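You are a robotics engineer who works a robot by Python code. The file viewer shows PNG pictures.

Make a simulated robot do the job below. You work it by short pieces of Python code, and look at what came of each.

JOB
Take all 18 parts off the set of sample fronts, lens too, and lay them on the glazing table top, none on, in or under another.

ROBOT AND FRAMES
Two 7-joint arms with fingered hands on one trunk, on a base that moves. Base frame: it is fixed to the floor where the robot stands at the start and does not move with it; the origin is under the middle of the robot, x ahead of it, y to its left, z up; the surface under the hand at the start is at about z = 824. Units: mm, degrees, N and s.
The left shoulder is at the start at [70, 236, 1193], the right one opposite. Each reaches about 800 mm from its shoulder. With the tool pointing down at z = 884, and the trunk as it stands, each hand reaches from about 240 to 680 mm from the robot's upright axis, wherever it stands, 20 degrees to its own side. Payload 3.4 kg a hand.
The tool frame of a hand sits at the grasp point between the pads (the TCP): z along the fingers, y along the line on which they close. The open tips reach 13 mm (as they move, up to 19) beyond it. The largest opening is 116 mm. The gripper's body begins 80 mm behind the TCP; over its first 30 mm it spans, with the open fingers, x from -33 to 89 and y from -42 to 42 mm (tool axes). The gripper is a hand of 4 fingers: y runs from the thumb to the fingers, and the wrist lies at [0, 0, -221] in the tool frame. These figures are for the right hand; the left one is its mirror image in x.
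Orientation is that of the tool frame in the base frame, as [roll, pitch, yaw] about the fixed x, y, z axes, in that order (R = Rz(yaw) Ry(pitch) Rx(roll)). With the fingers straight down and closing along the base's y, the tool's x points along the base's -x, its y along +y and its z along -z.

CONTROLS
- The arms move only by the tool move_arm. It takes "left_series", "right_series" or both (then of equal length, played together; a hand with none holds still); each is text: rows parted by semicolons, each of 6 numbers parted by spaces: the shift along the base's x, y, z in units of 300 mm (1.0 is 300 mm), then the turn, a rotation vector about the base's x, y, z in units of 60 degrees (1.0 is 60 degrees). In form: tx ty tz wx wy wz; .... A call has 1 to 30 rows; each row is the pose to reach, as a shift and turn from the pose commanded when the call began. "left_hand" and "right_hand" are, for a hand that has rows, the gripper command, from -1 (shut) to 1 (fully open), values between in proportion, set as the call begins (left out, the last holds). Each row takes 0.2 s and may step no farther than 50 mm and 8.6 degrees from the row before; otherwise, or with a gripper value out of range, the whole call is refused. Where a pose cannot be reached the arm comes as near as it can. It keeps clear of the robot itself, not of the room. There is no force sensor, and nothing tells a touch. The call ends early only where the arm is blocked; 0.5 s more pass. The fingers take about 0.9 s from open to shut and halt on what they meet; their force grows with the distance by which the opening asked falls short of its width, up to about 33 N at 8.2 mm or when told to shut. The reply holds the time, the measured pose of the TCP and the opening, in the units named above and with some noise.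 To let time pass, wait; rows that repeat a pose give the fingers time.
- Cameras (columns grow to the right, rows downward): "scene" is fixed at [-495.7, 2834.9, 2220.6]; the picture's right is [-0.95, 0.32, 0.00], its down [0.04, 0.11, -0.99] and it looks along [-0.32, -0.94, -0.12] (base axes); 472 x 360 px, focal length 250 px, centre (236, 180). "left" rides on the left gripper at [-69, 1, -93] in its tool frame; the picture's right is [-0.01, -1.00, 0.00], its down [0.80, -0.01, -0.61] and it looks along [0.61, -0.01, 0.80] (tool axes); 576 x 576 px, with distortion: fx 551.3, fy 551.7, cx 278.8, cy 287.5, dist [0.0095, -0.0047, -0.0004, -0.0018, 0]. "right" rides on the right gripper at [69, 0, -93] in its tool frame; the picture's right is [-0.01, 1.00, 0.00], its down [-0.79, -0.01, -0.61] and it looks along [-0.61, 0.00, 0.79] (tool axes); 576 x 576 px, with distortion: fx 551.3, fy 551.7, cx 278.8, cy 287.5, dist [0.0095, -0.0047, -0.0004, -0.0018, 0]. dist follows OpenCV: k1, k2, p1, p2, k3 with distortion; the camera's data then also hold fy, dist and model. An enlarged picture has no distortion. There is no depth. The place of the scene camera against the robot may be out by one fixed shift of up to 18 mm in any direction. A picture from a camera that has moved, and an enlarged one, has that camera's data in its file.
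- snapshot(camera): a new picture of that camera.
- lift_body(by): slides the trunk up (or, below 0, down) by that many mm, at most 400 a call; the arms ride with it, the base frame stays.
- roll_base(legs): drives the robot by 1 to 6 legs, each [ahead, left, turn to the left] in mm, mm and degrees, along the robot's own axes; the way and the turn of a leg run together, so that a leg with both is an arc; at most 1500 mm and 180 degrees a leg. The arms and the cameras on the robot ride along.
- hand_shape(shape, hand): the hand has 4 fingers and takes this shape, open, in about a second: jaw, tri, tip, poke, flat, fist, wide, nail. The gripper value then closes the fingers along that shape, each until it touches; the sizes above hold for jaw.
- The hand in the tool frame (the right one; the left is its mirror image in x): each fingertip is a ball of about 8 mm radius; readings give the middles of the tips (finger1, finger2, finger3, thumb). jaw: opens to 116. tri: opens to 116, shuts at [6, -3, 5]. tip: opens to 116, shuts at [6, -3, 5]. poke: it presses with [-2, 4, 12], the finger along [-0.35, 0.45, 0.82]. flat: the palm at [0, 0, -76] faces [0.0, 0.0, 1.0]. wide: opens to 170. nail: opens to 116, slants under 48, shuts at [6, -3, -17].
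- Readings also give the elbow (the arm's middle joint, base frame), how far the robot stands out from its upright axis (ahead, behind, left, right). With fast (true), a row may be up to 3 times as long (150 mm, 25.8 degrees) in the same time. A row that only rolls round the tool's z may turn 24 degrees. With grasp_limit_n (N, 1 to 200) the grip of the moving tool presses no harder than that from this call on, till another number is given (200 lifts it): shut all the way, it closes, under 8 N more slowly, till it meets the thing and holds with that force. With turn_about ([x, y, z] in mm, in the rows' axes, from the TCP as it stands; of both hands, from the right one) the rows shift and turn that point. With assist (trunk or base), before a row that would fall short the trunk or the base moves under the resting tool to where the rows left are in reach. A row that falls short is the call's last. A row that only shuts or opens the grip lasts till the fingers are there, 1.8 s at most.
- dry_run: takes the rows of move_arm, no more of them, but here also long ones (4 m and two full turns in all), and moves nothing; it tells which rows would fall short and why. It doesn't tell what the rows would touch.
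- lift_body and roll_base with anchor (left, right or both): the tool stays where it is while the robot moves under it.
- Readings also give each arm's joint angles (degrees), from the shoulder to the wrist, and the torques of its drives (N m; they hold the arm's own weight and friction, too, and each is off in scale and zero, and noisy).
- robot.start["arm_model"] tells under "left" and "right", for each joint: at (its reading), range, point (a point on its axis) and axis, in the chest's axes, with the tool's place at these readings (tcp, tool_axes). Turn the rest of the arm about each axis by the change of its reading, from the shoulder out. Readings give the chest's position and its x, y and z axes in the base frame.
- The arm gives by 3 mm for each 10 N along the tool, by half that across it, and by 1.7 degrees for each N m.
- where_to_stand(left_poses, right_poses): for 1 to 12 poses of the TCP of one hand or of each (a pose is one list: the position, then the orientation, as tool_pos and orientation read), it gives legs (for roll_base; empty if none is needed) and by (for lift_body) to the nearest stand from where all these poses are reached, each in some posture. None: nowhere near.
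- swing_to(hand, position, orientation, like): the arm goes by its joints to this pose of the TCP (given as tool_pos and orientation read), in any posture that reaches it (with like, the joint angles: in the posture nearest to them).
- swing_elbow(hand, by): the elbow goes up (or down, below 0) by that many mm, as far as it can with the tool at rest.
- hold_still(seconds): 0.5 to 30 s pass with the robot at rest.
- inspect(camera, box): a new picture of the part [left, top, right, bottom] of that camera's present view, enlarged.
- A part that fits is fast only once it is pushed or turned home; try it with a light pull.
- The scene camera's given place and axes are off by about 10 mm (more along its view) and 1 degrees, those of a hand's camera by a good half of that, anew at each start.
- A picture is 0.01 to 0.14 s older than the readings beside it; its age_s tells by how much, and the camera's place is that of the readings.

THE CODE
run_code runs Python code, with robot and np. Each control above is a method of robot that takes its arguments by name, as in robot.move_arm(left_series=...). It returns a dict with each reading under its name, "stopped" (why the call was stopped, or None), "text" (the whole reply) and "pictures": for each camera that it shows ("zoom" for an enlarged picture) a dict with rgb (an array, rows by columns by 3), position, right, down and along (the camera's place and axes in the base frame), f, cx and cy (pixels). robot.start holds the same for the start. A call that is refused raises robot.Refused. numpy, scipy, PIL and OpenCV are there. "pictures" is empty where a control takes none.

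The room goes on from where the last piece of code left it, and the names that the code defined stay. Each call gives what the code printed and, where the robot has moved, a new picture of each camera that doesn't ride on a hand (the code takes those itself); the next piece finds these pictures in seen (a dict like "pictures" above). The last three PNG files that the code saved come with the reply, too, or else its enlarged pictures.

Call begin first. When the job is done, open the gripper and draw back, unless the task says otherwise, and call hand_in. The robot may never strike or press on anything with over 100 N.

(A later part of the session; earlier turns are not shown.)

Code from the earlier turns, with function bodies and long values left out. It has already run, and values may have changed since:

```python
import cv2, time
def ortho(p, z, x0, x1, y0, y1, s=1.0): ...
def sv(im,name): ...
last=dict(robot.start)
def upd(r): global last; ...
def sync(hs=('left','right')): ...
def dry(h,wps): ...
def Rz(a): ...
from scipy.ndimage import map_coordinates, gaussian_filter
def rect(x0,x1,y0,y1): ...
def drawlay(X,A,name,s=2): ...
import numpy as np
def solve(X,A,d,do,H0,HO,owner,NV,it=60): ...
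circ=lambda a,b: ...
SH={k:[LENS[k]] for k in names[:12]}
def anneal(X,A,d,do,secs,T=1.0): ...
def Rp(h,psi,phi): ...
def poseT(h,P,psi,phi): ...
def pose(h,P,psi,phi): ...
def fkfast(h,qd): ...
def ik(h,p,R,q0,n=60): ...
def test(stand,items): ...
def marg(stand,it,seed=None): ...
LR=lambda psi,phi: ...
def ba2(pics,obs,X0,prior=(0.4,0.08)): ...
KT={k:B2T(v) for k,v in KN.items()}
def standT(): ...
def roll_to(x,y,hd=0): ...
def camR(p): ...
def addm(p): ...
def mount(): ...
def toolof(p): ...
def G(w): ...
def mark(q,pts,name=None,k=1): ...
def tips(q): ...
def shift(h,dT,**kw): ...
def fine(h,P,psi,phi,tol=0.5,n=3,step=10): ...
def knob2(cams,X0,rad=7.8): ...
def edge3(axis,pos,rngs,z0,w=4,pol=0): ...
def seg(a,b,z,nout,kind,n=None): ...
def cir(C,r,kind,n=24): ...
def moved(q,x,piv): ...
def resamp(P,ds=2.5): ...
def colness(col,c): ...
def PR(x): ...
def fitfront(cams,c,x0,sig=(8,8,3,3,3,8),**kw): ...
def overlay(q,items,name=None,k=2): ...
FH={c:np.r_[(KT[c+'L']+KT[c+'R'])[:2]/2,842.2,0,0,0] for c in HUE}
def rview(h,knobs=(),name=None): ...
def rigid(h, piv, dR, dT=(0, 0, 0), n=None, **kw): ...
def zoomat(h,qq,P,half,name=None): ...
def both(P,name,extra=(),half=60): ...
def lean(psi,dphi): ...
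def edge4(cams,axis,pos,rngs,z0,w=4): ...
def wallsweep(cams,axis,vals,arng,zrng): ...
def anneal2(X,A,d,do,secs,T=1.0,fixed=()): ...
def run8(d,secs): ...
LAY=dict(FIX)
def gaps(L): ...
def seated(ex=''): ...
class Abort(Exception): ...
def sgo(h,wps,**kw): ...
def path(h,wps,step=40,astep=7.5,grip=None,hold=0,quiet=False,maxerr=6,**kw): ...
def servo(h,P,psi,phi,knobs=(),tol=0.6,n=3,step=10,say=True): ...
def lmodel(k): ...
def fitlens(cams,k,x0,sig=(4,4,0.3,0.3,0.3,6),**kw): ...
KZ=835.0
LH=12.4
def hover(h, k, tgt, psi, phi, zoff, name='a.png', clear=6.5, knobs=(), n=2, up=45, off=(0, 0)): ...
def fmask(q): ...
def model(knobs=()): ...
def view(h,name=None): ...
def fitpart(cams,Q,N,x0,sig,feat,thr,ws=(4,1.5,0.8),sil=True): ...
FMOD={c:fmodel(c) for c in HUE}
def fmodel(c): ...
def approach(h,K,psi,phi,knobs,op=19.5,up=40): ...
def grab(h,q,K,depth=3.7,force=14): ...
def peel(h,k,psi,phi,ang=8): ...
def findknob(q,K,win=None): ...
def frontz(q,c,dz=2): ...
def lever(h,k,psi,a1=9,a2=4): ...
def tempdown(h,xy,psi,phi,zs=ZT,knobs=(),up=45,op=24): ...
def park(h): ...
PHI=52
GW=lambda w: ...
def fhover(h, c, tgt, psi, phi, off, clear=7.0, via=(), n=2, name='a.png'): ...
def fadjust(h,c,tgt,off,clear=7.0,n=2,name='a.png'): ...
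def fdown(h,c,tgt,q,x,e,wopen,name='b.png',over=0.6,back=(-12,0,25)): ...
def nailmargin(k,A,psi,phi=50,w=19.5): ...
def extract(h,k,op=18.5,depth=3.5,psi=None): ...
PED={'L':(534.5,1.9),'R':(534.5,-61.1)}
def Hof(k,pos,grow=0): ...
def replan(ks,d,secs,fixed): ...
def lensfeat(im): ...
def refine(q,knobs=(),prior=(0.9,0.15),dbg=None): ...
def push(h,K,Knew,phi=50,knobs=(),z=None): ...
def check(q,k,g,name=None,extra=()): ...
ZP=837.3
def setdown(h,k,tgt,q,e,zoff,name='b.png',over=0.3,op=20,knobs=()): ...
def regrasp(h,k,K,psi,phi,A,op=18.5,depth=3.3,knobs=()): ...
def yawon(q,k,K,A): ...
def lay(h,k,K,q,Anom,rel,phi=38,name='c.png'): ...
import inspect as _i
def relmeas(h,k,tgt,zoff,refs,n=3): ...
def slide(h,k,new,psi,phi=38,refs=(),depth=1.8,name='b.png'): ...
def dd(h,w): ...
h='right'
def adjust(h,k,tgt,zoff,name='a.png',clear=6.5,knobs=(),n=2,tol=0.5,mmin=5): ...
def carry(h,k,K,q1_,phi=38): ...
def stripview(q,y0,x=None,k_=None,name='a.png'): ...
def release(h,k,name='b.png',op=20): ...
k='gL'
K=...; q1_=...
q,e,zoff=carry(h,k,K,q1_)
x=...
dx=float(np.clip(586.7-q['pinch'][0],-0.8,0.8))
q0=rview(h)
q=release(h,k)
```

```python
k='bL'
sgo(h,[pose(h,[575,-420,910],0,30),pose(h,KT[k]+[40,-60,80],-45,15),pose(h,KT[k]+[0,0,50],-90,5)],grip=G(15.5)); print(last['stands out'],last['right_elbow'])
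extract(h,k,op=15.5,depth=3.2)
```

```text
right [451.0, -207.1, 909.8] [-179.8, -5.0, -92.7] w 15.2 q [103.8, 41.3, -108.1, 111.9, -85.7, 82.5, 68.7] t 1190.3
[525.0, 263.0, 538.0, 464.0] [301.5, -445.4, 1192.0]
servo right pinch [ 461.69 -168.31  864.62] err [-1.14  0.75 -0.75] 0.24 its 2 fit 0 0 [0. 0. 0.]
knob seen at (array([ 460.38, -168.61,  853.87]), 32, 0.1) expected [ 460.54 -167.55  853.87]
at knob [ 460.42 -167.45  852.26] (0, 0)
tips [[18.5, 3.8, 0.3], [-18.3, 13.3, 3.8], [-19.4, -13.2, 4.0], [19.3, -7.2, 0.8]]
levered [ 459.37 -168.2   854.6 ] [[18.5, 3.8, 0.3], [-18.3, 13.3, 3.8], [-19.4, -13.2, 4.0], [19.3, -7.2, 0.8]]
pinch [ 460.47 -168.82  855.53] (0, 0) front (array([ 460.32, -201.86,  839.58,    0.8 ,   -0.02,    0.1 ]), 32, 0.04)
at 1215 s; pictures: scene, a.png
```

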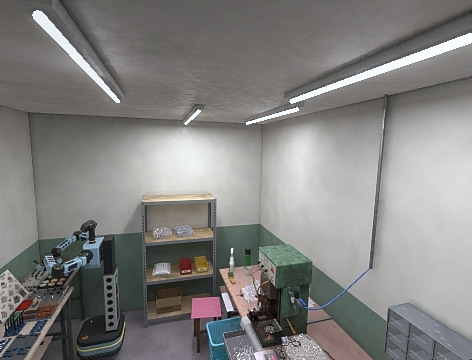

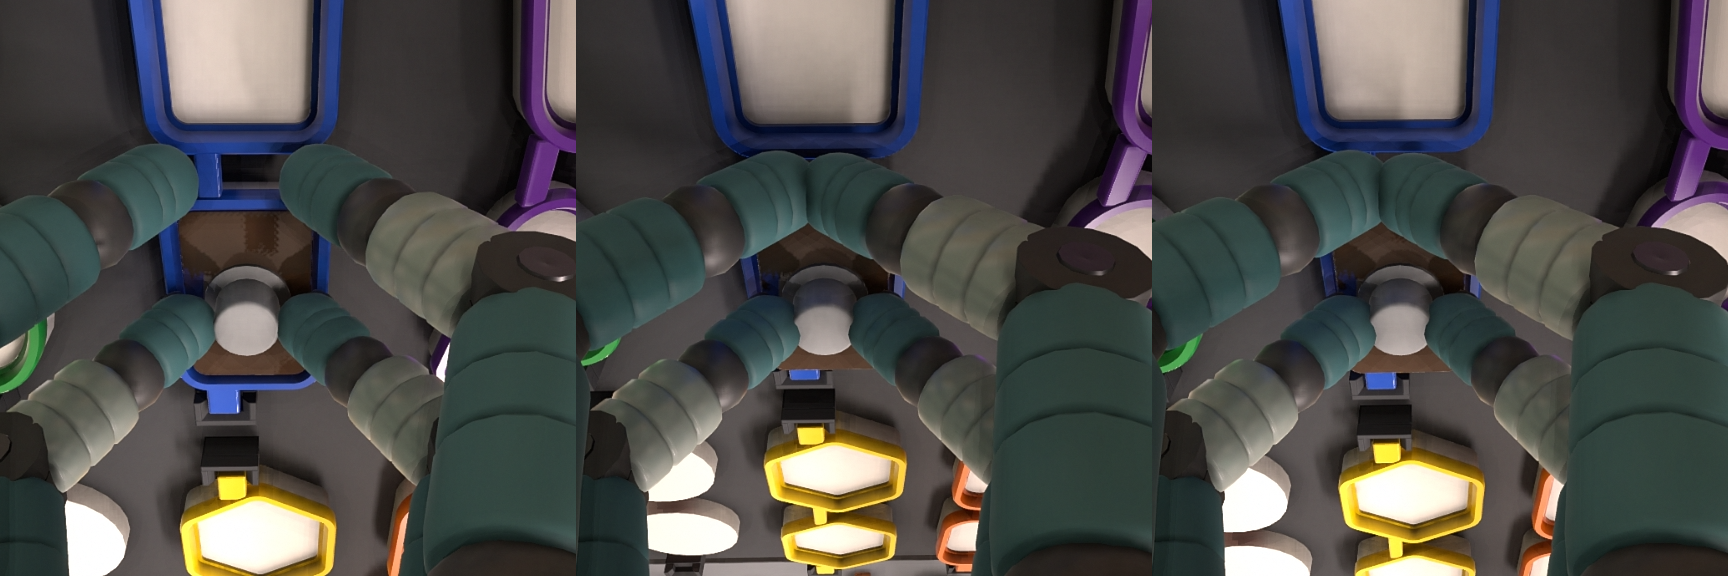

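```python
q=rview(h,seated()); print(frontz(q,'b'))
q0,q1_,K=tempdown(h,PED['L'],-90,5,zs=ZP,knobs=seated(),up=25,op=20)
sv(np.hstack([q['rgb'],q0['rgb'],q1_['rgb']]),'a.png'); print(K, yawon(q1_,k,K,0))
```

```text
(array([ 460.69, -202.13,  839.11,    0.16,    0.01,   -0.1 ]), 29, 0.05)
down [534.08   2.12 848.97] aim 849.1999999999999 (9, 0.48033526396227133)
knob at {'P': array([533.81,   0.63, 851.9 ]), 'r': 36, 'sd': 0.13}
on stand (array([533.56,   0.35, 839.36,  -0.  ,   0.  ,   0.44]), 28, 0.09)
[533.81   0.63 851.9 ] 0.4407729376661338
at 1234 s; pictures: scene, a.png
```

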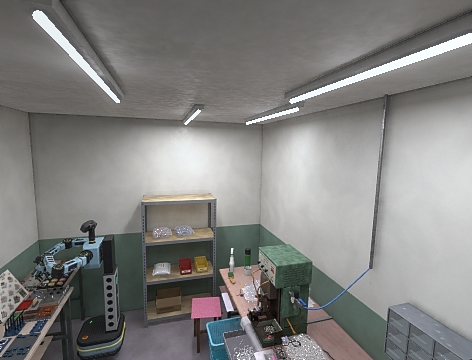

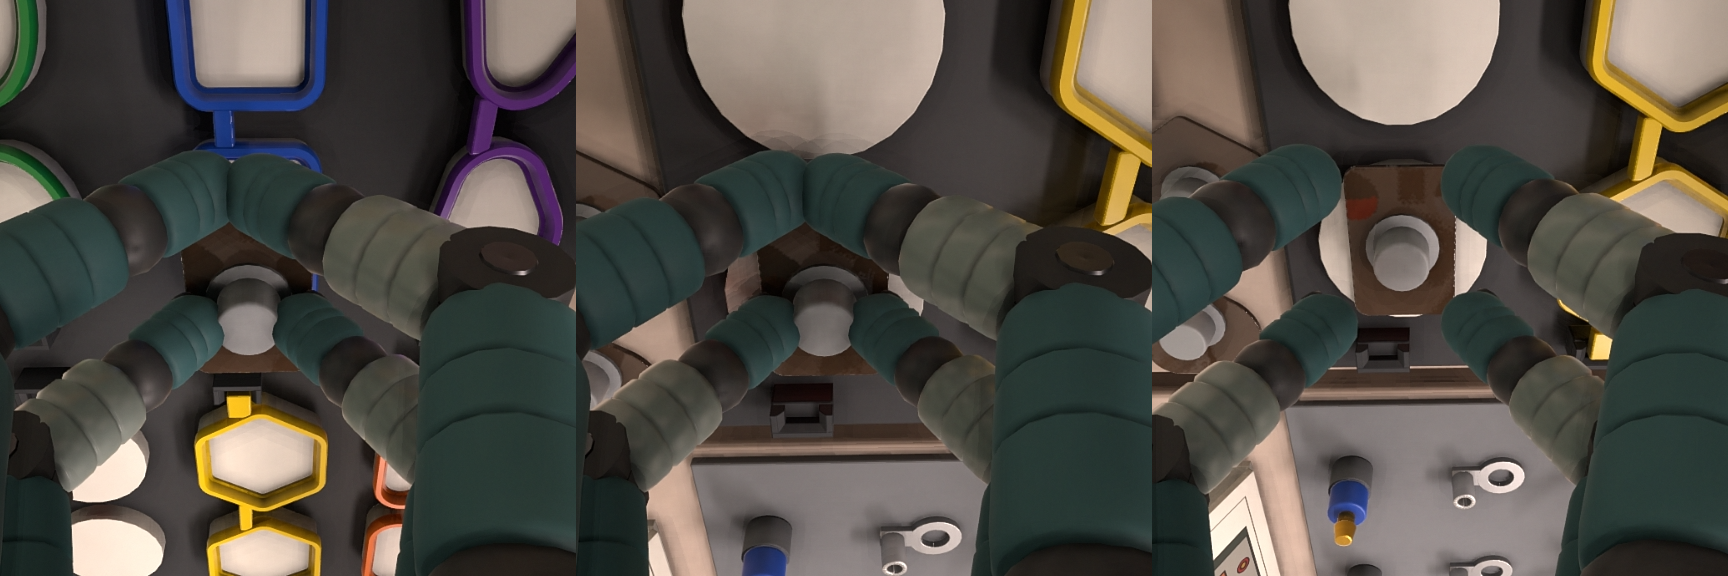

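```python
LAY['bL']=(589.2,-319.5,0)
q,e,zoff=carry(h,k,K,q1_)
x=fitlens([q],k,[q['pinch'][0]+1,q['pinch'][1],q['pinch'][2]+zoff-LH-0.5,0,0,0],sig=(1.5,1.5,0.7,0.5,0.5,4),ws=(2.5,1.5,0.8)); print(x); stripview(q,LAY[k][1],x[0][[0,1,5]],k,'c.png')
```

```text
on stand (array([533.56,   0.35, 839.36,  -0.  ,   0.  ,   0.44]), 28, 0.09)
servo right pinch [533.94   0.84 861.98] err [-0.12 -0.21 -0.08] 0.17 its 1 fit 37 0.09 [-1.03  0.87 -0.09]
knob seen at (array([534.81,   0.24, 851.9 ]), 39, 0.1) expected [533.81   0.63 851.9 ]
lens on stand (array([534.48,   0.32, 839.45,   0.  ,   0.  ,   0.25]), 26, 0.04)
at knob [533.6    0.52 850.48] (32, 0.06393793388170571)
tips [[20.1, 5.2, 1.1], [-18.9, 14.4, 3.9], [-18.9, -12.1, 4.4], [19.1, -6.4, 1.8]]
held [14.4, 12.1]
zoff 1.8 rel -0.19527836049823896
lens [ 587.19 -318.53  828.78   -0.17] 16 0.02 pinch [ 589.68 -318.7   839.84] fit 18 0.27 err [ 2.01 -0.97  0.86] 0.2
lens [ 587.02 -319.56  829.66    0.04] 16 0.01 pinch [ 590.14 -319.78  840.69] fit 20 0.41 err [2.18 0.06 0.01] -0.0
lens [ 586.98 -318.86  828.62   -0.06] 17 0.01 pinch [ 591.7  -319.12  839.74] fit 17 0.25 err [ 2.22 -0.64  0.96] 0.1
[601.0, 263.0, 537.0, 538.0]
(array([ 593.91, -319.19,  828.67,    0.  ,   -0.  ,    0.42]), 16, 0.16)
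at 1256 s; pictures: scene, b.png, a.png, c.png
```

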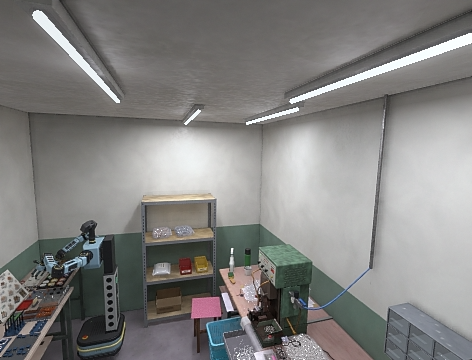

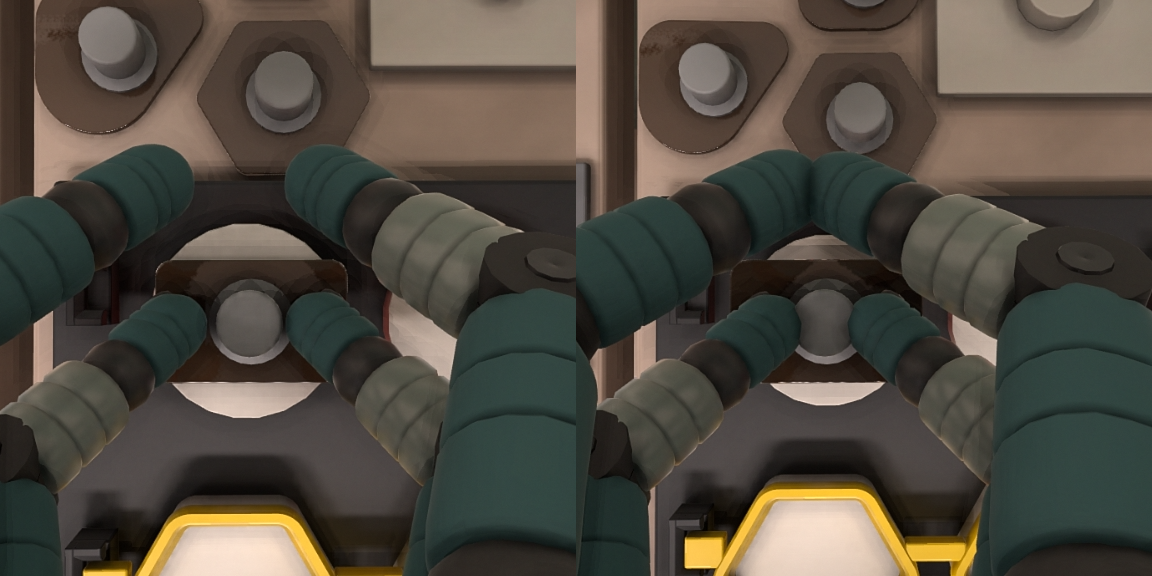

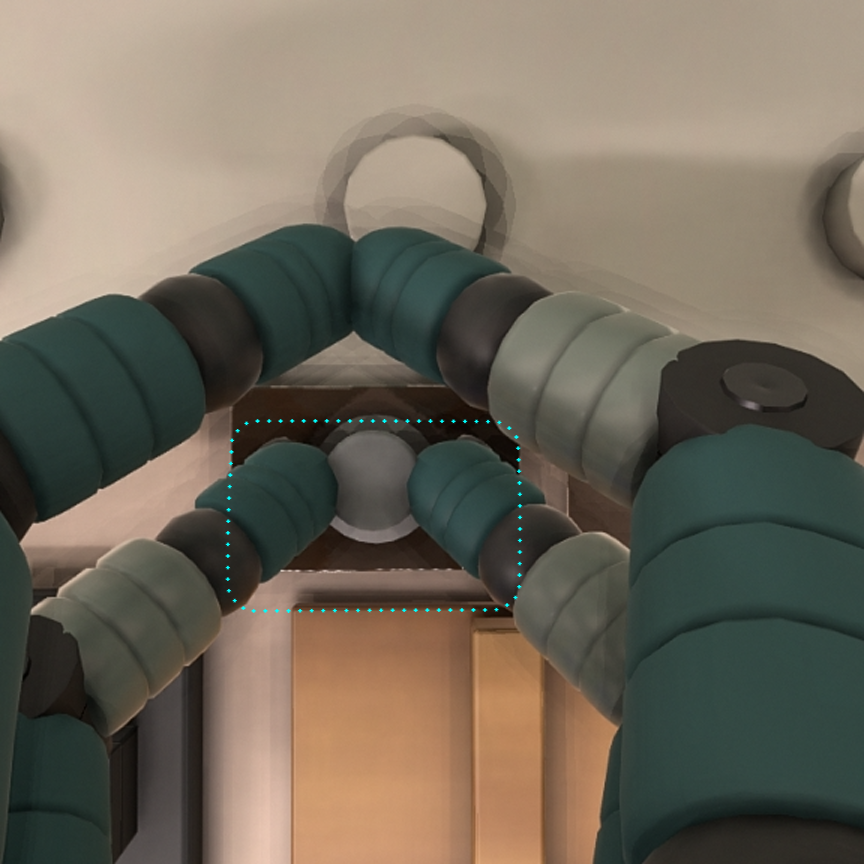

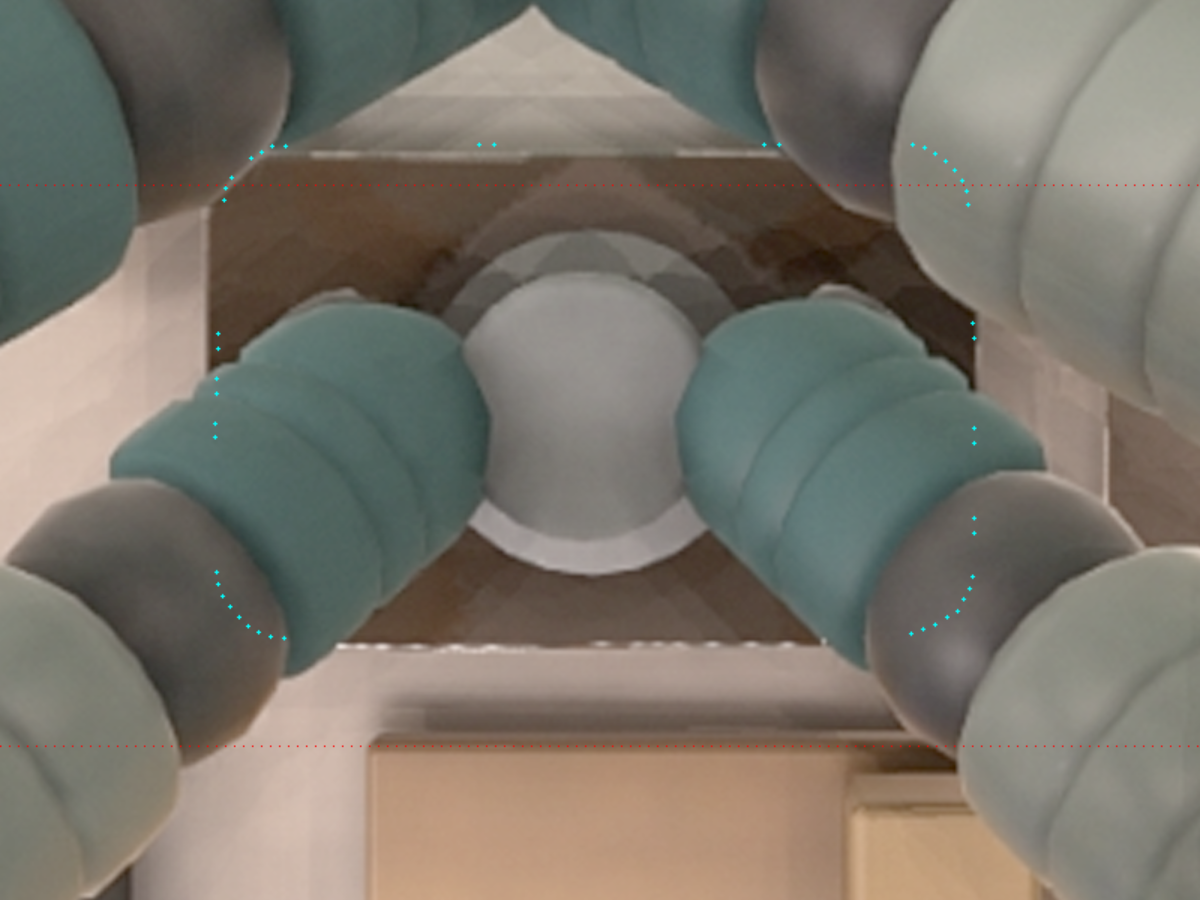

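```python
shift(h,[-4.4,0,0],step=1.5,hold=1); q=rview(h); print(q['pinch']); stripview(q,LAY[k][1])
```

```text
[ 588.06 -318.82  840.93]
at 1258 s; pictures: scene, a.png
```

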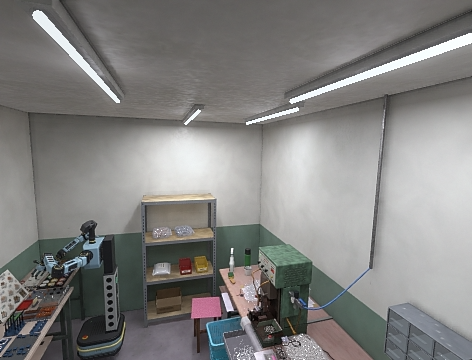

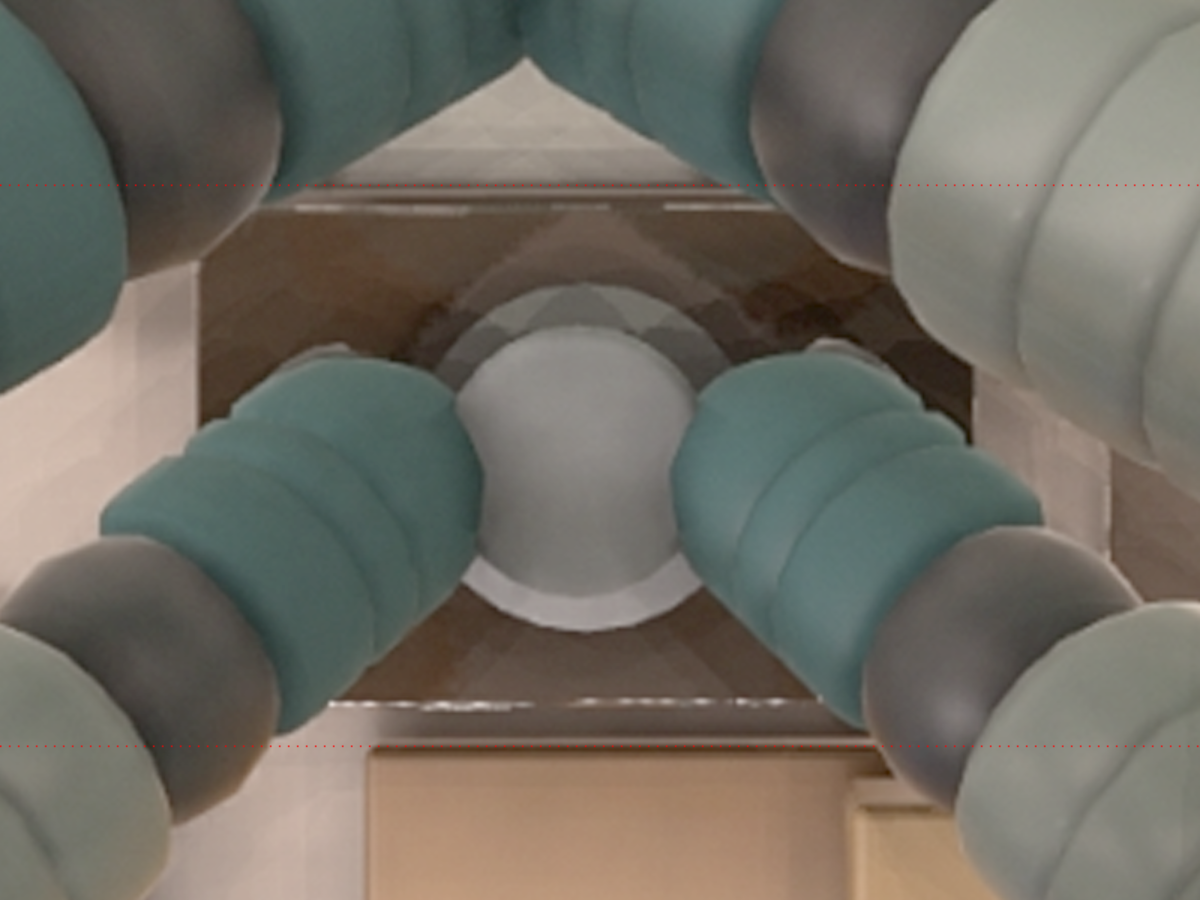

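```python
shift(h,[-0.7,0,-1.5],step=1.5); shift(h,[0,0,KZ-zoff+0.1-q['pinch'][2]+1.5],step=1.5,hold=1); q0=rview(h); print(q0['pinch'],KZ-zoff,q0['fit'][:2])
stripview(q0,LAY[k][1])
```

```text
[ 587.57 -319.67  831.78] 833.2 (16, 0.27659062805216195)
at 1260 s; pictures: scene, a.png
```

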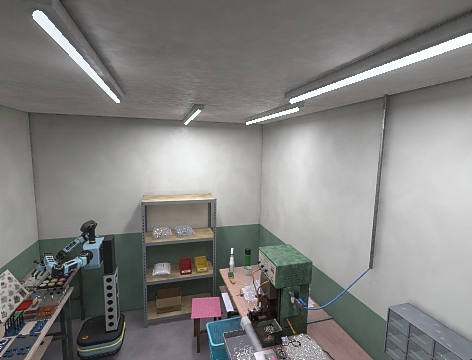

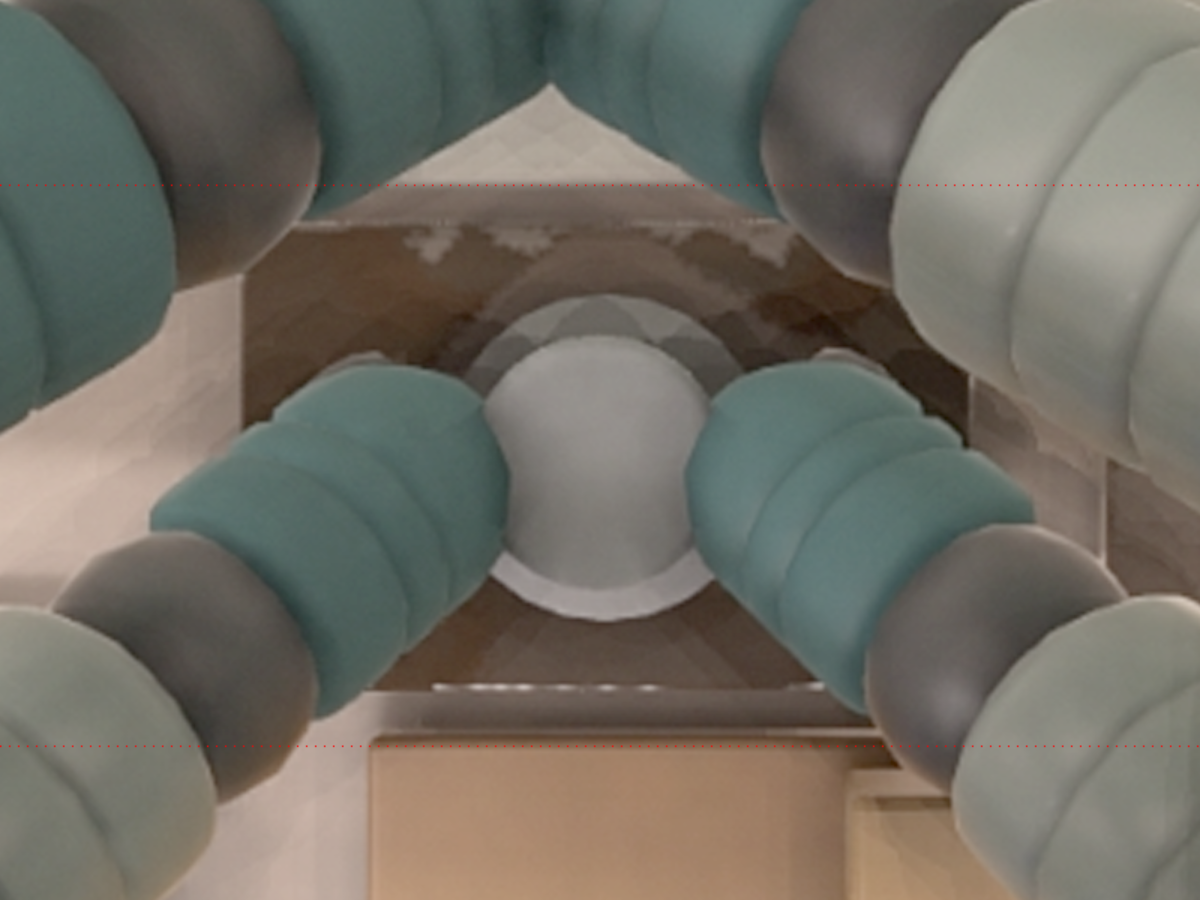

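```python
shift(h,[0,0,0.8],step=1.5); q=release(h,k); sv(q['rgb'],'a.png')
for c in 'yopbg':
    Q=fmodel(c)[0]; print(c,FH[c],[np.round([P.min(0),P.max(0)],1).tolist() for P in SH[c]])
```

```text
bL at [ 589.8  -319.22    0.1 ] (48, 0.19) (53, 0.21408991728020993)
y [460.57 -29.56 842.2    0.     0.     0.  ] [[[-26.7, -65.0], [26.9, -4.4]], [[-26.7, 4.4], [26.9, 65.0]], [[3.5, -72.5], [12.5, 72.5]]]
o [386.6  -29.59 842.2    0.     0.     0.  ] [[[-27.4, -61.6], [26.0, -4.8]], [[-27.4, 4.8], [26.0, 61.6]], [[3.5, -72.5], [12.5, 72.5]]]
p [ 386.6  -201.53  842.2     0.      0.      0.  ] [[[-23.2, -62.8], [23.2, -4.8]], [[-23.2, 4.8], [23.2, 62.8]], [[3.5, -72.5], [12.5, 72.5]]]
b [ 460.54 -201.53  842.2     0.      0.      0.  ] [[[-20.6, -63.4], [20.6, -4.4]], [[-20.6, 4.4], [20.6, 63.4]], [[3.5, -72.5], [12.5, 72.5]]]
g [ 534.5  -201.53  842.2     0.      0.      0.  ] [[[-21.4, -63.9], [21.4, -4.9]], [[-21.4, 4.9], [21.4, 63.9]], [[3.5, -72.5], [12.5, 72.5]]]
at 1266 s; pictures: scene, b.png, a.png
```

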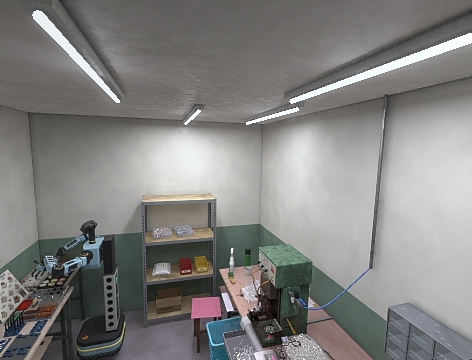

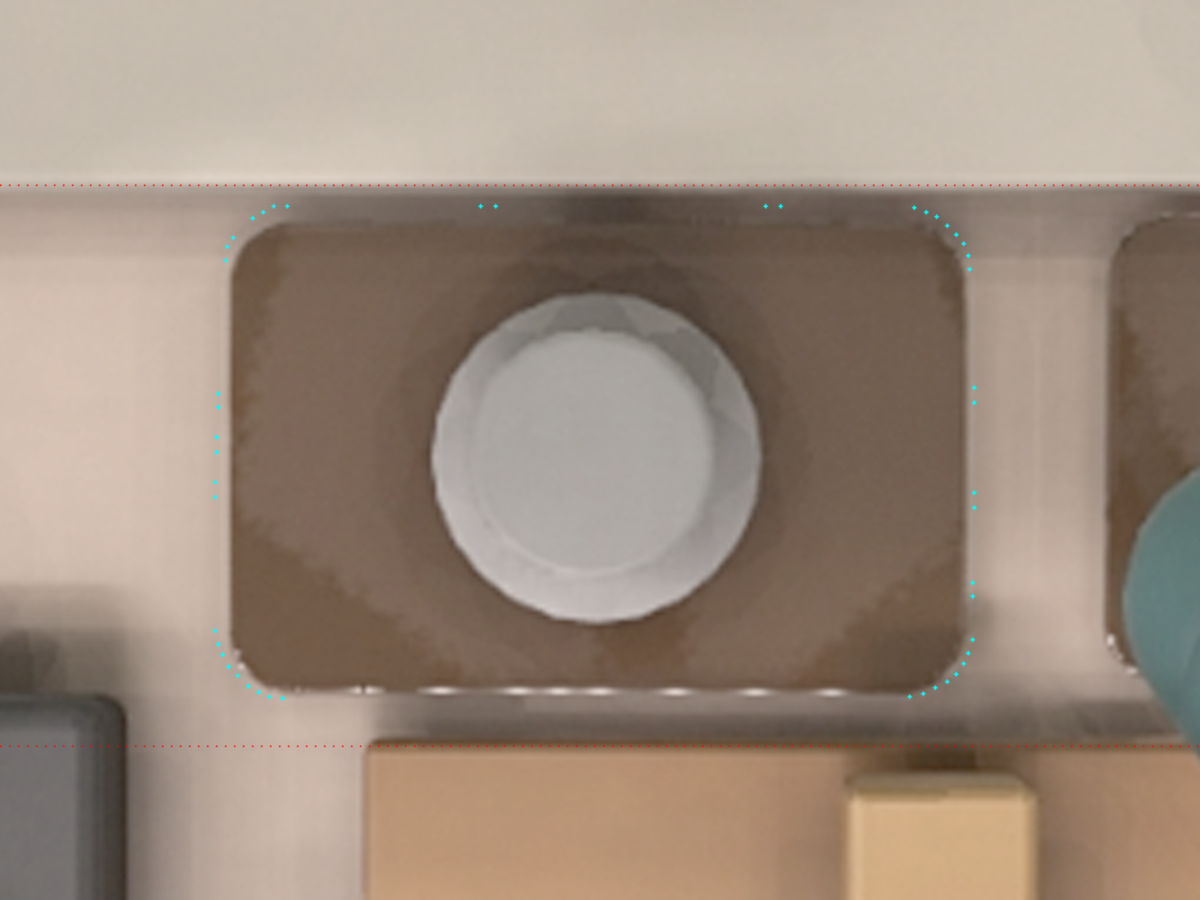

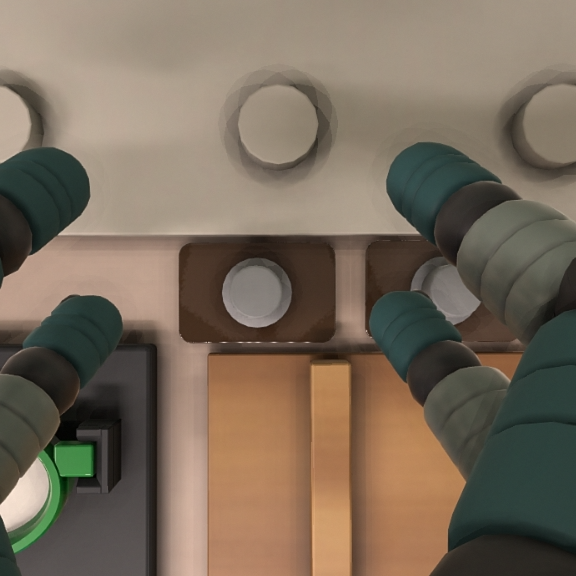

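```python
h='right'
sgo(h,[pose(h,[560,-260,940],0,38)],quiet=True)
r=upd(robot.hand_shape(shape='wide',hand='right')); sync()
FV=[]
for P in([520,-200,915],[440,-200,915],[440,-40,915]):
    sgo(h,[pose(h,P,0,30)],grip=1,quiet=True); q=rview(h); FV.append(q); print(q['fit'][:3],q['position'])
ims=[]
for q,cs in zip(FV,['gb','bp','yo']):
    ims.append(overlay(q,[(fmodel(c)[0],FH[c]+[0,0,0.8,0,0,0]) for c in cs],k=1.5))
sv(np.hstack(ims[:2]),'a.png'); sv(ims[2],'b.png')
```

```text
(122, 0.0963089860032362, array([ 0.67,  0.8 ,  0.83,  0.06, -0.1 , -0.09])) [ 545.8  -204.04 1046.31]
(117, 0.0992226129397042, array([ 0.8 , -0.2 , -0.18,  0.04, -0.06, -0.01])) [ 467.26 -203.89 1045.6 ]
(88, 0.05561163403590519, array([-0.17,  0.92,  0.45,  0.05,  0.  , -0.04])) [ 467.1   -45.59 1046.42]
at 1274 s; pictures: scene, a.png, b.png
```

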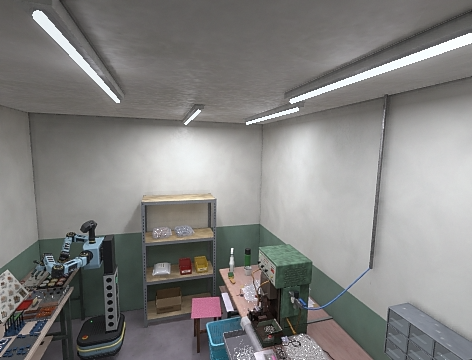

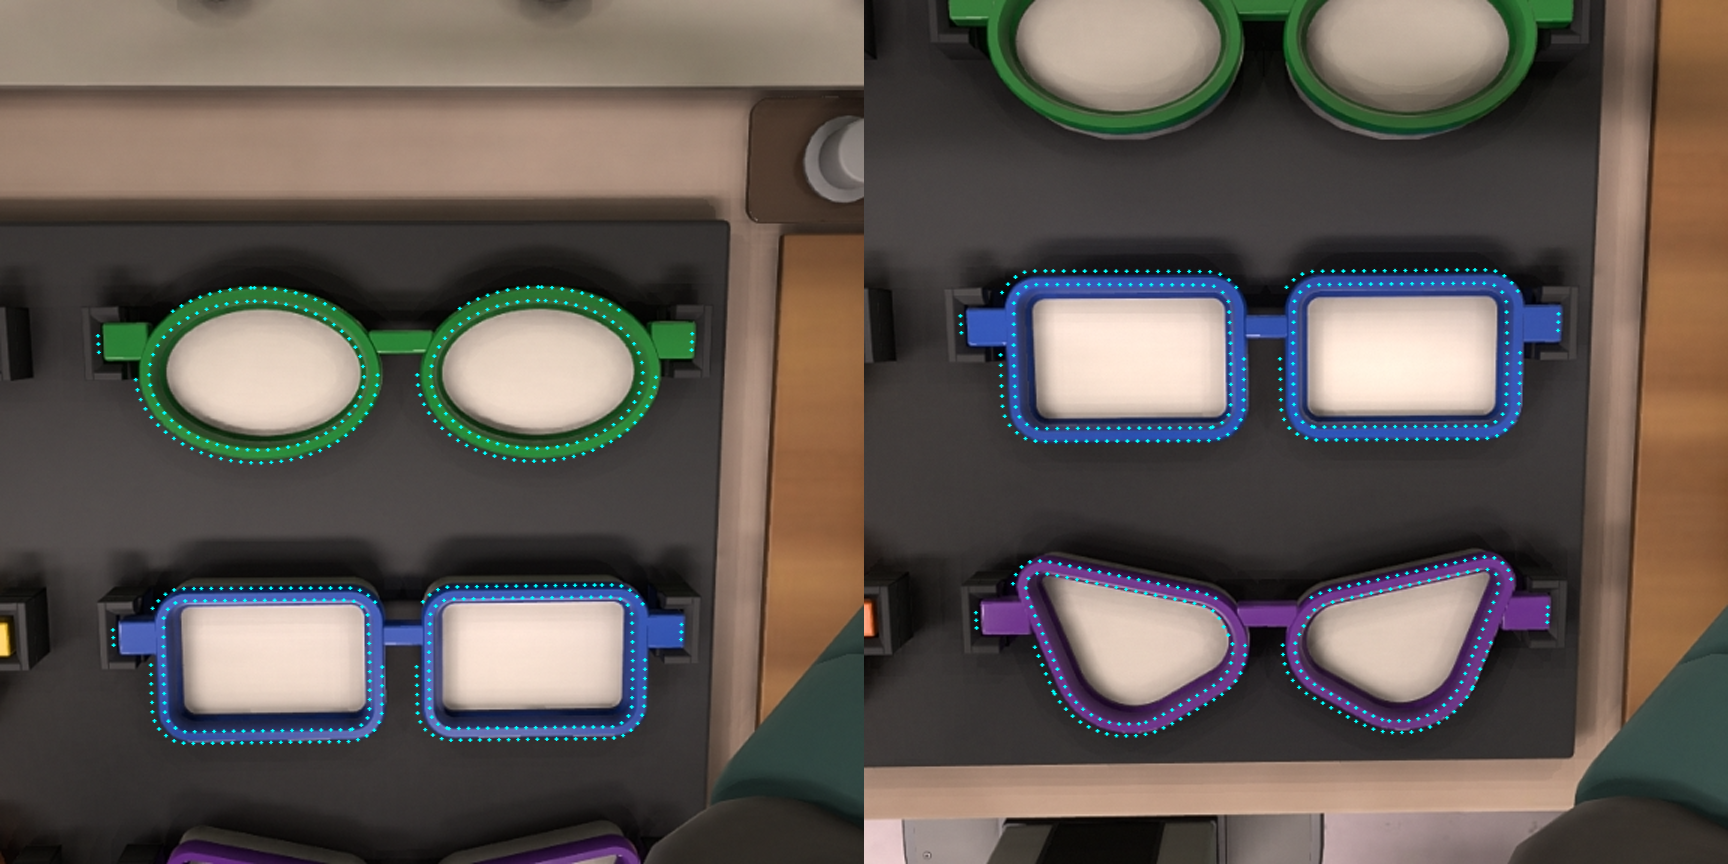

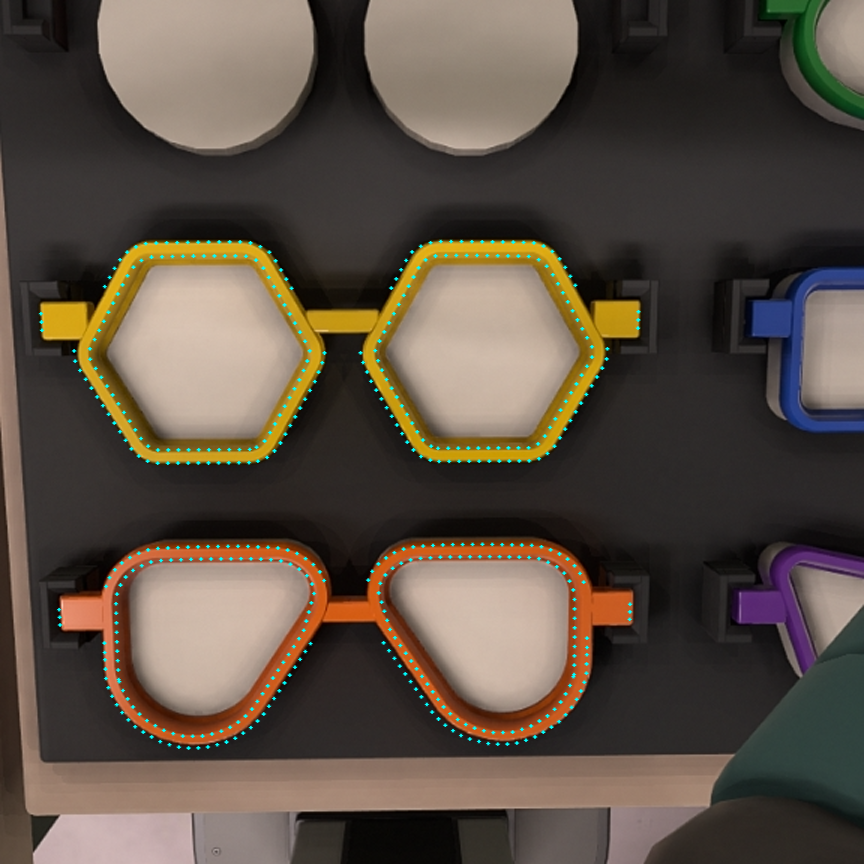

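```python
print(dd(h,[pose(h,[365,-40,915],0,30)]),'|',dd(h,[pose(h,[365,-200,915],0,30)]))
for c in 'yopbg':
    P=FH[c][:3]+[-11,0,0]
    print(c,'pick',dd(h,[pose(h,[480,P[1],900],0,PHI),pose(h,P+[0,0,30],0,PHI),pose(h,P,0,PHI)]))
    t=LAY[c]; psi=0 if t[2]==0 else -90; Pp=np.array([t[0],t[1],826])-Rz(psi)[:,0]*11
    print(c,'place',dry(h,[pose(h,[600,-300,880],psi/2,PHI),pose(h,Pp+[0,0,35],psi,PHI),pose(h,Pp,psi,PHI)])[:520].replace('\n',' '))
print(last['chest position'],last['trunk travel left (down, up)'],standT()); print([(j['range']) for j in robot.start['arm_model']['right']['joints']] if 'joints' in robot.start['arm_model']['right'] else robot.start['arm_model']['right'])
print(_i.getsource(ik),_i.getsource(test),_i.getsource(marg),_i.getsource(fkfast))
```

```text
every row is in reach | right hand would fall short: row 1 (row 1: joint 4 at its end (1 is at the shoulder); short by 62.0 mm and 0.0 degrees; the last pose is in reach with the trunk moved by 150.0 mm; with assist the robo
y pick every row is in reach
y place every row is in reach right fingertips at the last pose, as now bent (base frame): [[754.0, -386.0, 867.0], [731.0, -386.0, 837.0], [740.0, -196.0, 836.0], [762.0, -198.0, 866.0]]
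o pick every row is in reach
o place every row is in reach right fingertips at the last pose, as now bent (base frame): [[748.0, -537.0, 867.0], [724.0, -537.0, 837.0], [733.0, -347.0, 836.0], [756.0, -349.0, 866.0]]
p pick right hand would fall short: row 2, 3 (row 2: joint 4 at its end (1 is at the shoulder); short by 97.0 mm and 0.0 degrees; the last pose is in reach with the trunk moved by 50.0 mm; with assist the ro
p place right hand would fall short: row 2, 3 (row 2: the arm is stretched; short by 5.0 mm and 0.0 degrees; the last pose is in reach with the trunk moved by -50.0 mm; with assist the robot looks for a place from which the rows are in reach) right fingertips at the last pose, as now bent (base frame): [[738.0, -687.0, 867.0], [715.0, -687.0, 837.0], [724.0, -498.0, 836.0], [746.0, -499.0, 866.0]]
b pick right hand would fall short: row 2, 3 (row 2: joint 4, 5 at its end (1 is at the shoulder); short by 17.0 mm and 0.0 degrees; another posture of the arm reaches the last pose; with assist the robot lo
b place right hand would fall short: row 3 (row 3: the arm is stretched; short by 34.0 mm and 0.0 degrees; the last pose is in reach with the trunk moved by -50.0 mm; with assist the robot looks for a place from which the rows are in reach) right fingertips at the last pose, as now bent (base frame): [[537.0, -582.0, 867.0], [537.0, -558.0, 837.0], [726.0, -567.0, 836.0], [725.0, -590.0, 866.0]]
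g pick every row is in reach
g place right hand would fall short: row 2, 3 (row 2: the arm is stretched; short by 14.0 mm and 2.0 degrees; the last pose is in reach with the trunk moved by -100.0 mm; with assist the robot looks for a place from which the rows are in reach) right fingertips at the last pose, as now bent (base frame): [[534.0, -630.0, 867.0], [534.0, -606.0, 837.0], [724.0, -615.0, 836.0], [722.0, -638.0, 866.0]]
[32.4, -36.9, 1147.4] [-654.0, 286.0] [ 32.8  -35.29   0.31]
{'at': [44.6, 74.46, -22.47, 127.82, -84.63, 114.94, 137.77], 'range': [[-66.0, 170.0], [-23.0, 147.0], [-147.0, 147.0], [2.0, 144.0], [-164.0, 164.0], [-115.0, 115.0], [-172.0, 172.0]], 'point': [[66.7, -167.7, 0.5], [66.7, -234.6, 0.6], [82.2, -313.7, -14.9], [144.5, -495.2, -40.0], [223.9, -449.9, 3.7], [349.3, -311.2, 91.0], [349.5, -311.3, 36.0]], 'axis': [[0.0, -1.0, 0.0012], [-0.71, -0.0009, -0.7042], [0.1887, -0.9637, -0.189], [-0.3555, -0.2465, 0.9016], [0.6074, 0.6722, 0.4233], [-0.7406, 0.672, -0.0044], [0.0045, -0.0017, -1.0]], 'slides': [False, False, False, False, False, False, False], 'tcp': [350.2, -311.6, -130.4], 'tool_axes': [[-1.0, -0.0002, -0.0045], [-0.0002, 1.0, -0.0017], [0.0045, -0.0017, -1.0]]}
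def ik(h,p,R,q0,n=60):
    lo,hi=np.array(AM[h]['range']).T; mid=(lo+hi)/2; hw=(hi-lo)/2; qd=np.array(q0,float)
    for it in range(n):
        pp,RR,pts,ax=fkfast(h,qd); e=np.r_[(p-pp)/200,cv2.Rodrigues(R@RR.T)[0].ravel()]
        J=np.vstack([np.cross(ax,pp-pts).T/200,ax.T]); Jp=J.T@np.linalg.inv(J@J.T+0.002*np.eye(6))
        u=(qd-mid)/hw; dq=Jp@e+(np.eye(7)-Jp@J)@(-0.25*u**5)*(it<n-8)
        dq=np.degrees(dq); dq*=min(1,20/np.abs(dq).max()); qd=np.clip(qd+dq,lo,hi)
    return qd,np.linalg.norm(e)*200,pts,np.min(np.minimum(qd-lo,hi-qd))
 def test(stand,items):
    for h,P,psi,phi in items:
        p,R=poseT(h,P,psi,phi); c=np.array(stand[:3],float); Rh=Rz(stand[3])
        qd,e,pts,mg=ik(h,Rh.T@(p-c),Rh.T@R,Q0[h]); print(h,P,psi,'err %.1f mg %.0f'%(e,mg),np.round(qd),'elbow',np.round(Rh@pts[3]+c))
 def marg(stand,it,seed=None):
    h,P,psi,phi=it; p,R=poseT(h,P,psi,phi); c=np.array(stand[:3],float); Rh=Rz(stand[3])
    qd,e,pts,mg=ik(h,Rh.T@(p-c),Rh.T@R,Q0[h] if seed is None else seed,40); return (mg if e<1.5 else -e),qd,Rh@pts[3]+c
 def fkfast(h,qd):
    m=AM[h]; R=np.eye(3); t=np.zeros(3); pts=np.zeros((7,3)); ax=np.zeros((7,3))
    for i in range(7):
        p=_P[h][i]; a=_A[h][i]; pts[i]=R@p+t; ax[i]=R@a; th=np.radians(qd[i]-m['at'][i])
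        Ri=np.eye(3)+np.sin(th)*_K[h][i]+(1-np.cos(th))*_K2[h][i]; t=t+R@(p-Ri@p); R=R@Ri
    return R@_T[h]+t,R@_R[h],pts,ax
at 1274 s; pictures: scene
```

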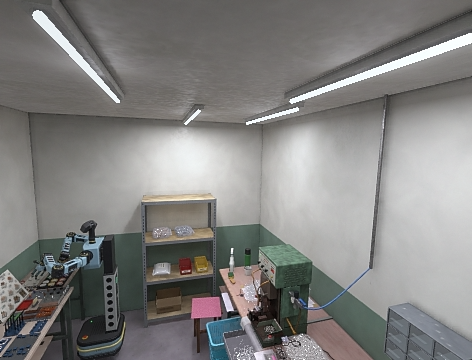

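```python
sgo(h,[pose(h,[365,-30,915],0,30)],quiet=True); qo=rview(h); print(qo['fit'][:2],qo['position'])
def trace(q,c,s=8):
    x0,y0=FH[c][:2]; im=ortho(q,843.0,x0-36,x0+36,y0-82,y0+82,s).astype(np.float32); f=gaussian_filter(colness(im,c),1.5)
    lev=np.percentile(f[f>0.3*f.max()],40); bg=np.median(f[:20]); m=(f>(0.45*lev+0.55*bg)).astype(np.uint8)
    cs,_=cv2.findContours(m,cv2.RETR_EXTERNAL,cv2.CHAIN_APPROX_NONE); C=max(cs,key=len)[:,0].astype(float)
    P=np.c_[36-C[:,1]/s,82-C[:,0]/s]; yc=(P[:,1].max()+P[:,1].min())/2
    vis=im.astype(np.uint8).copy(); cv2.polylines(vis,[C.astype(np.int32)],True,(0,255,255),1)
    print(c,'x',P[:,0].min().round(1),P[:,0].max().round(1),'len',np.ptp(P[:,1]).round(1),'yc',yc.round(2)); P[:,1]-=yc
    return P,yc,vis
TR={};vs=[]
for c,q in(('y',FV[2]),('o',qo),('b',FV[1]),('g',FV[0]),('p',FV[1])):
    P,yc,v=trace(q,c); TR[c]=(P,yc); vs.append(v)
    print('  wall |y| at x=',[(xx,round(float(np.mean([P[np.abs(P[:,0]-xx)<0.2,1].max(),-P[np.abs(P[:,0]-xx)<0.2,1].min()])),1)) for xx in(2,0,-3,-6,-9,-12,-15)])
sv(cv2.resize(np.vstack([np.hstack(vs[:2]),np.hstack(vs[2:4]),np.hstack([vs[4],vs[4]*0])]),None,fx=.7,fy=.7,interpolation=cv2.INTER_AREA),'a.png')
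```

```text
(106, 0.16094168973768114) [ 392.88  -34.55 1044.12]
y x -27.0 27.2 len 145.6 yc -0.06
  wall |y| at x= [(2, 64.4), (0, 64.6), (-3, 64.0), (-6, 62.3), (-9, 60.6), (-12, 58.9), (-15, 57.2)]
o x -26.8 25.8 len 144.1 yc 0.44
  wall |y| at x= [(2, 61.9), (0, 61.9), (-3, 61.9), (-6, 61.9), (-9, 61.5), (-12, 60.7), (-15, 59.4)]
b x -20.9 19.9 len 144.5 yc -1.0
  wall |y| at x= [(2, 63.2), (0, 63.1), (-3, 63.0), (-6, 63.0), (-9, 63.0), (-12, 63.0), (-15, 62.6)]
g x -20.9 21.8 len 144.6 yc -0.94
  wall |y| at x= [(2, 64.1), (0, 64.1), (-3, 63.8), (-6, 62.8), (-9, 61.2), (-12, 58.8), (-15, 55.1)]
p x -22.8 24.4 len 144.4 yc -0.94
  wall |y| at x= [(2, 58.2), (0, 57.4), (-3, 56.2), (-6, 55.1), (-9, 53.9), (-12, 52.7), (-15, 50.9)]
Traceback (most recent call last):
  File "code138", line 14, in <module>
    sv(cv2.resize(np.vstack([np.hstack(vs[:2]),np.hstack(vs[2:4]),np.hstack([vs[4],vs[4]*0])]),None,fx=.7,fy=.7,interpolation=cv2.INTER_AREA),'a.png')
                  ~~~~~~~~~^^^^^^^^^^^^^^^^^^^^^^^^^^^^^^^^^^^^^^^^^^^^^^^^^^^^^^^^^^^^^^^^^^^
ValueError: all the input array dimensions except for the concatenation axis must match exactly, but along dimension 1, the array at index 0 has size 2624 and the array at index 1 has size 2623
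at 1275 s; pictures: scene
```

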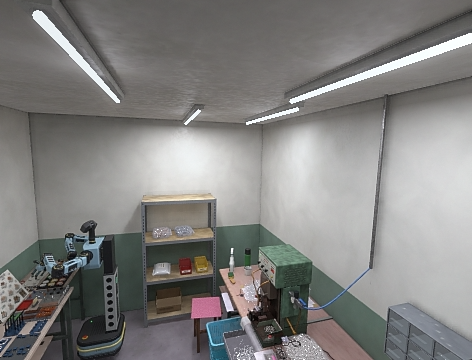

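```python
vs=[v[:570,:1310] for v in vs]
sv(cv2.resize(np.vstack([np.hstack(vs[:2]),np.hstack(vs[2:4]),np.hstack([vs[4],vs[4]*0])]),None,fx=.7,fy=.7,interpolation=cv2.INTER_AREA),'a.png')
FOLD=dict(FMOD)
from scipy.ndimage import gaussian_filter1d
def mkmodel(P):
    P=gaussian_filter1d(P,4,axis=0,mode='wrap'); P=P[::3]
    Pc=np.vstack([P,P[:1]]); s=np.r_[0,np.cumsum(np.linalg.norm(np.diff(Pc,axis=0),axis=1))]; t=np.arange(0,s[-1],2.0)
    f=lambda t: np.c_[np.interp(t%s[-1],s,Pc[:,0]),np.interp(t%s[-1],s,Pc[:,1])]
    Q=f(t); a=f(t+1.5)-Q; b=Q-f(t-1.5); T=a+b; N=np.c_[T[:,1],-T[:,0]]/np.linalg.norm(T,axis=1)[:,None]
    if np.sum(Q[:,0]*N[:,0]+Q[:,1]*N[:,1])<0: N=-N
    ok=(a*b).sum(1)/np.linalg.norm(a,axis=1)/np.linalg.norm(b,axis=1)>0.9
    return np.c_[Q,np.zeros(len(Q))][ok],np.c_[N,np.zeros(len(Q))][ok]
for c,q in(('y',FV[2]),('o',qo),('b',FV[1]),('g',FV[0]),('p',FV[1])):
    FMOD[c]=mkmodel(TR[c][0]); print(c,len(FMOD[c][0]),fitfront([q],c,FH[c]+[0,TR[c][1],0.8,0,0,0],sig=(2,2,3,2,3,2)))
print(fitfront([FV[0]],'b',FH['b']+[0,-1,0.8,0,0,0],sig=(2,2,3,2,3,2)),fitfront([qo],'y',FH['y']+[0,0,0.8,0,0,0],sig=(2,2,3,2,3,2)),fitfront([FV[2]],'o',FH['o']+[0,0,0.8,0,0,0],sig=(2,2,3,2,3,2)))
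```

```text
y 197 (array([460.48, -29.77, 841.81,   0.8 ,  -0.53,   0.05]), 174, 0.07)
o 189 (array([386.68, -29.16, 841.89,   0.39,   1.38,   0.02]), 189, 0.18)
b 188 (array([ 460.42, -202.51,  842.15,   -0.03,   -1.62,    0.01]), 188, 0.13)
g 169 (array([ 534.43, -202.48,  842.23,    0.06,   -1.45,    0.01]), 161, 0.07)
p 179 (array([ 386.62, -202.49,  842.41,    0.09,    0.48,   -0.05]), 110, 0.04)
(array([ 461.15, -202.48,  842.59,   -0.03,    0.61,   -0.01]), 118, 0.05) (array([460.23, -28.79, 840.09,   0.58,  -0.11,   0.06]), 36, 0.05) (array([388.14, -30.11, 844.63,   0.66,   0.25,  -0.3 ]), 118, 0.12)
at 1275 s; pictures: a.png
```

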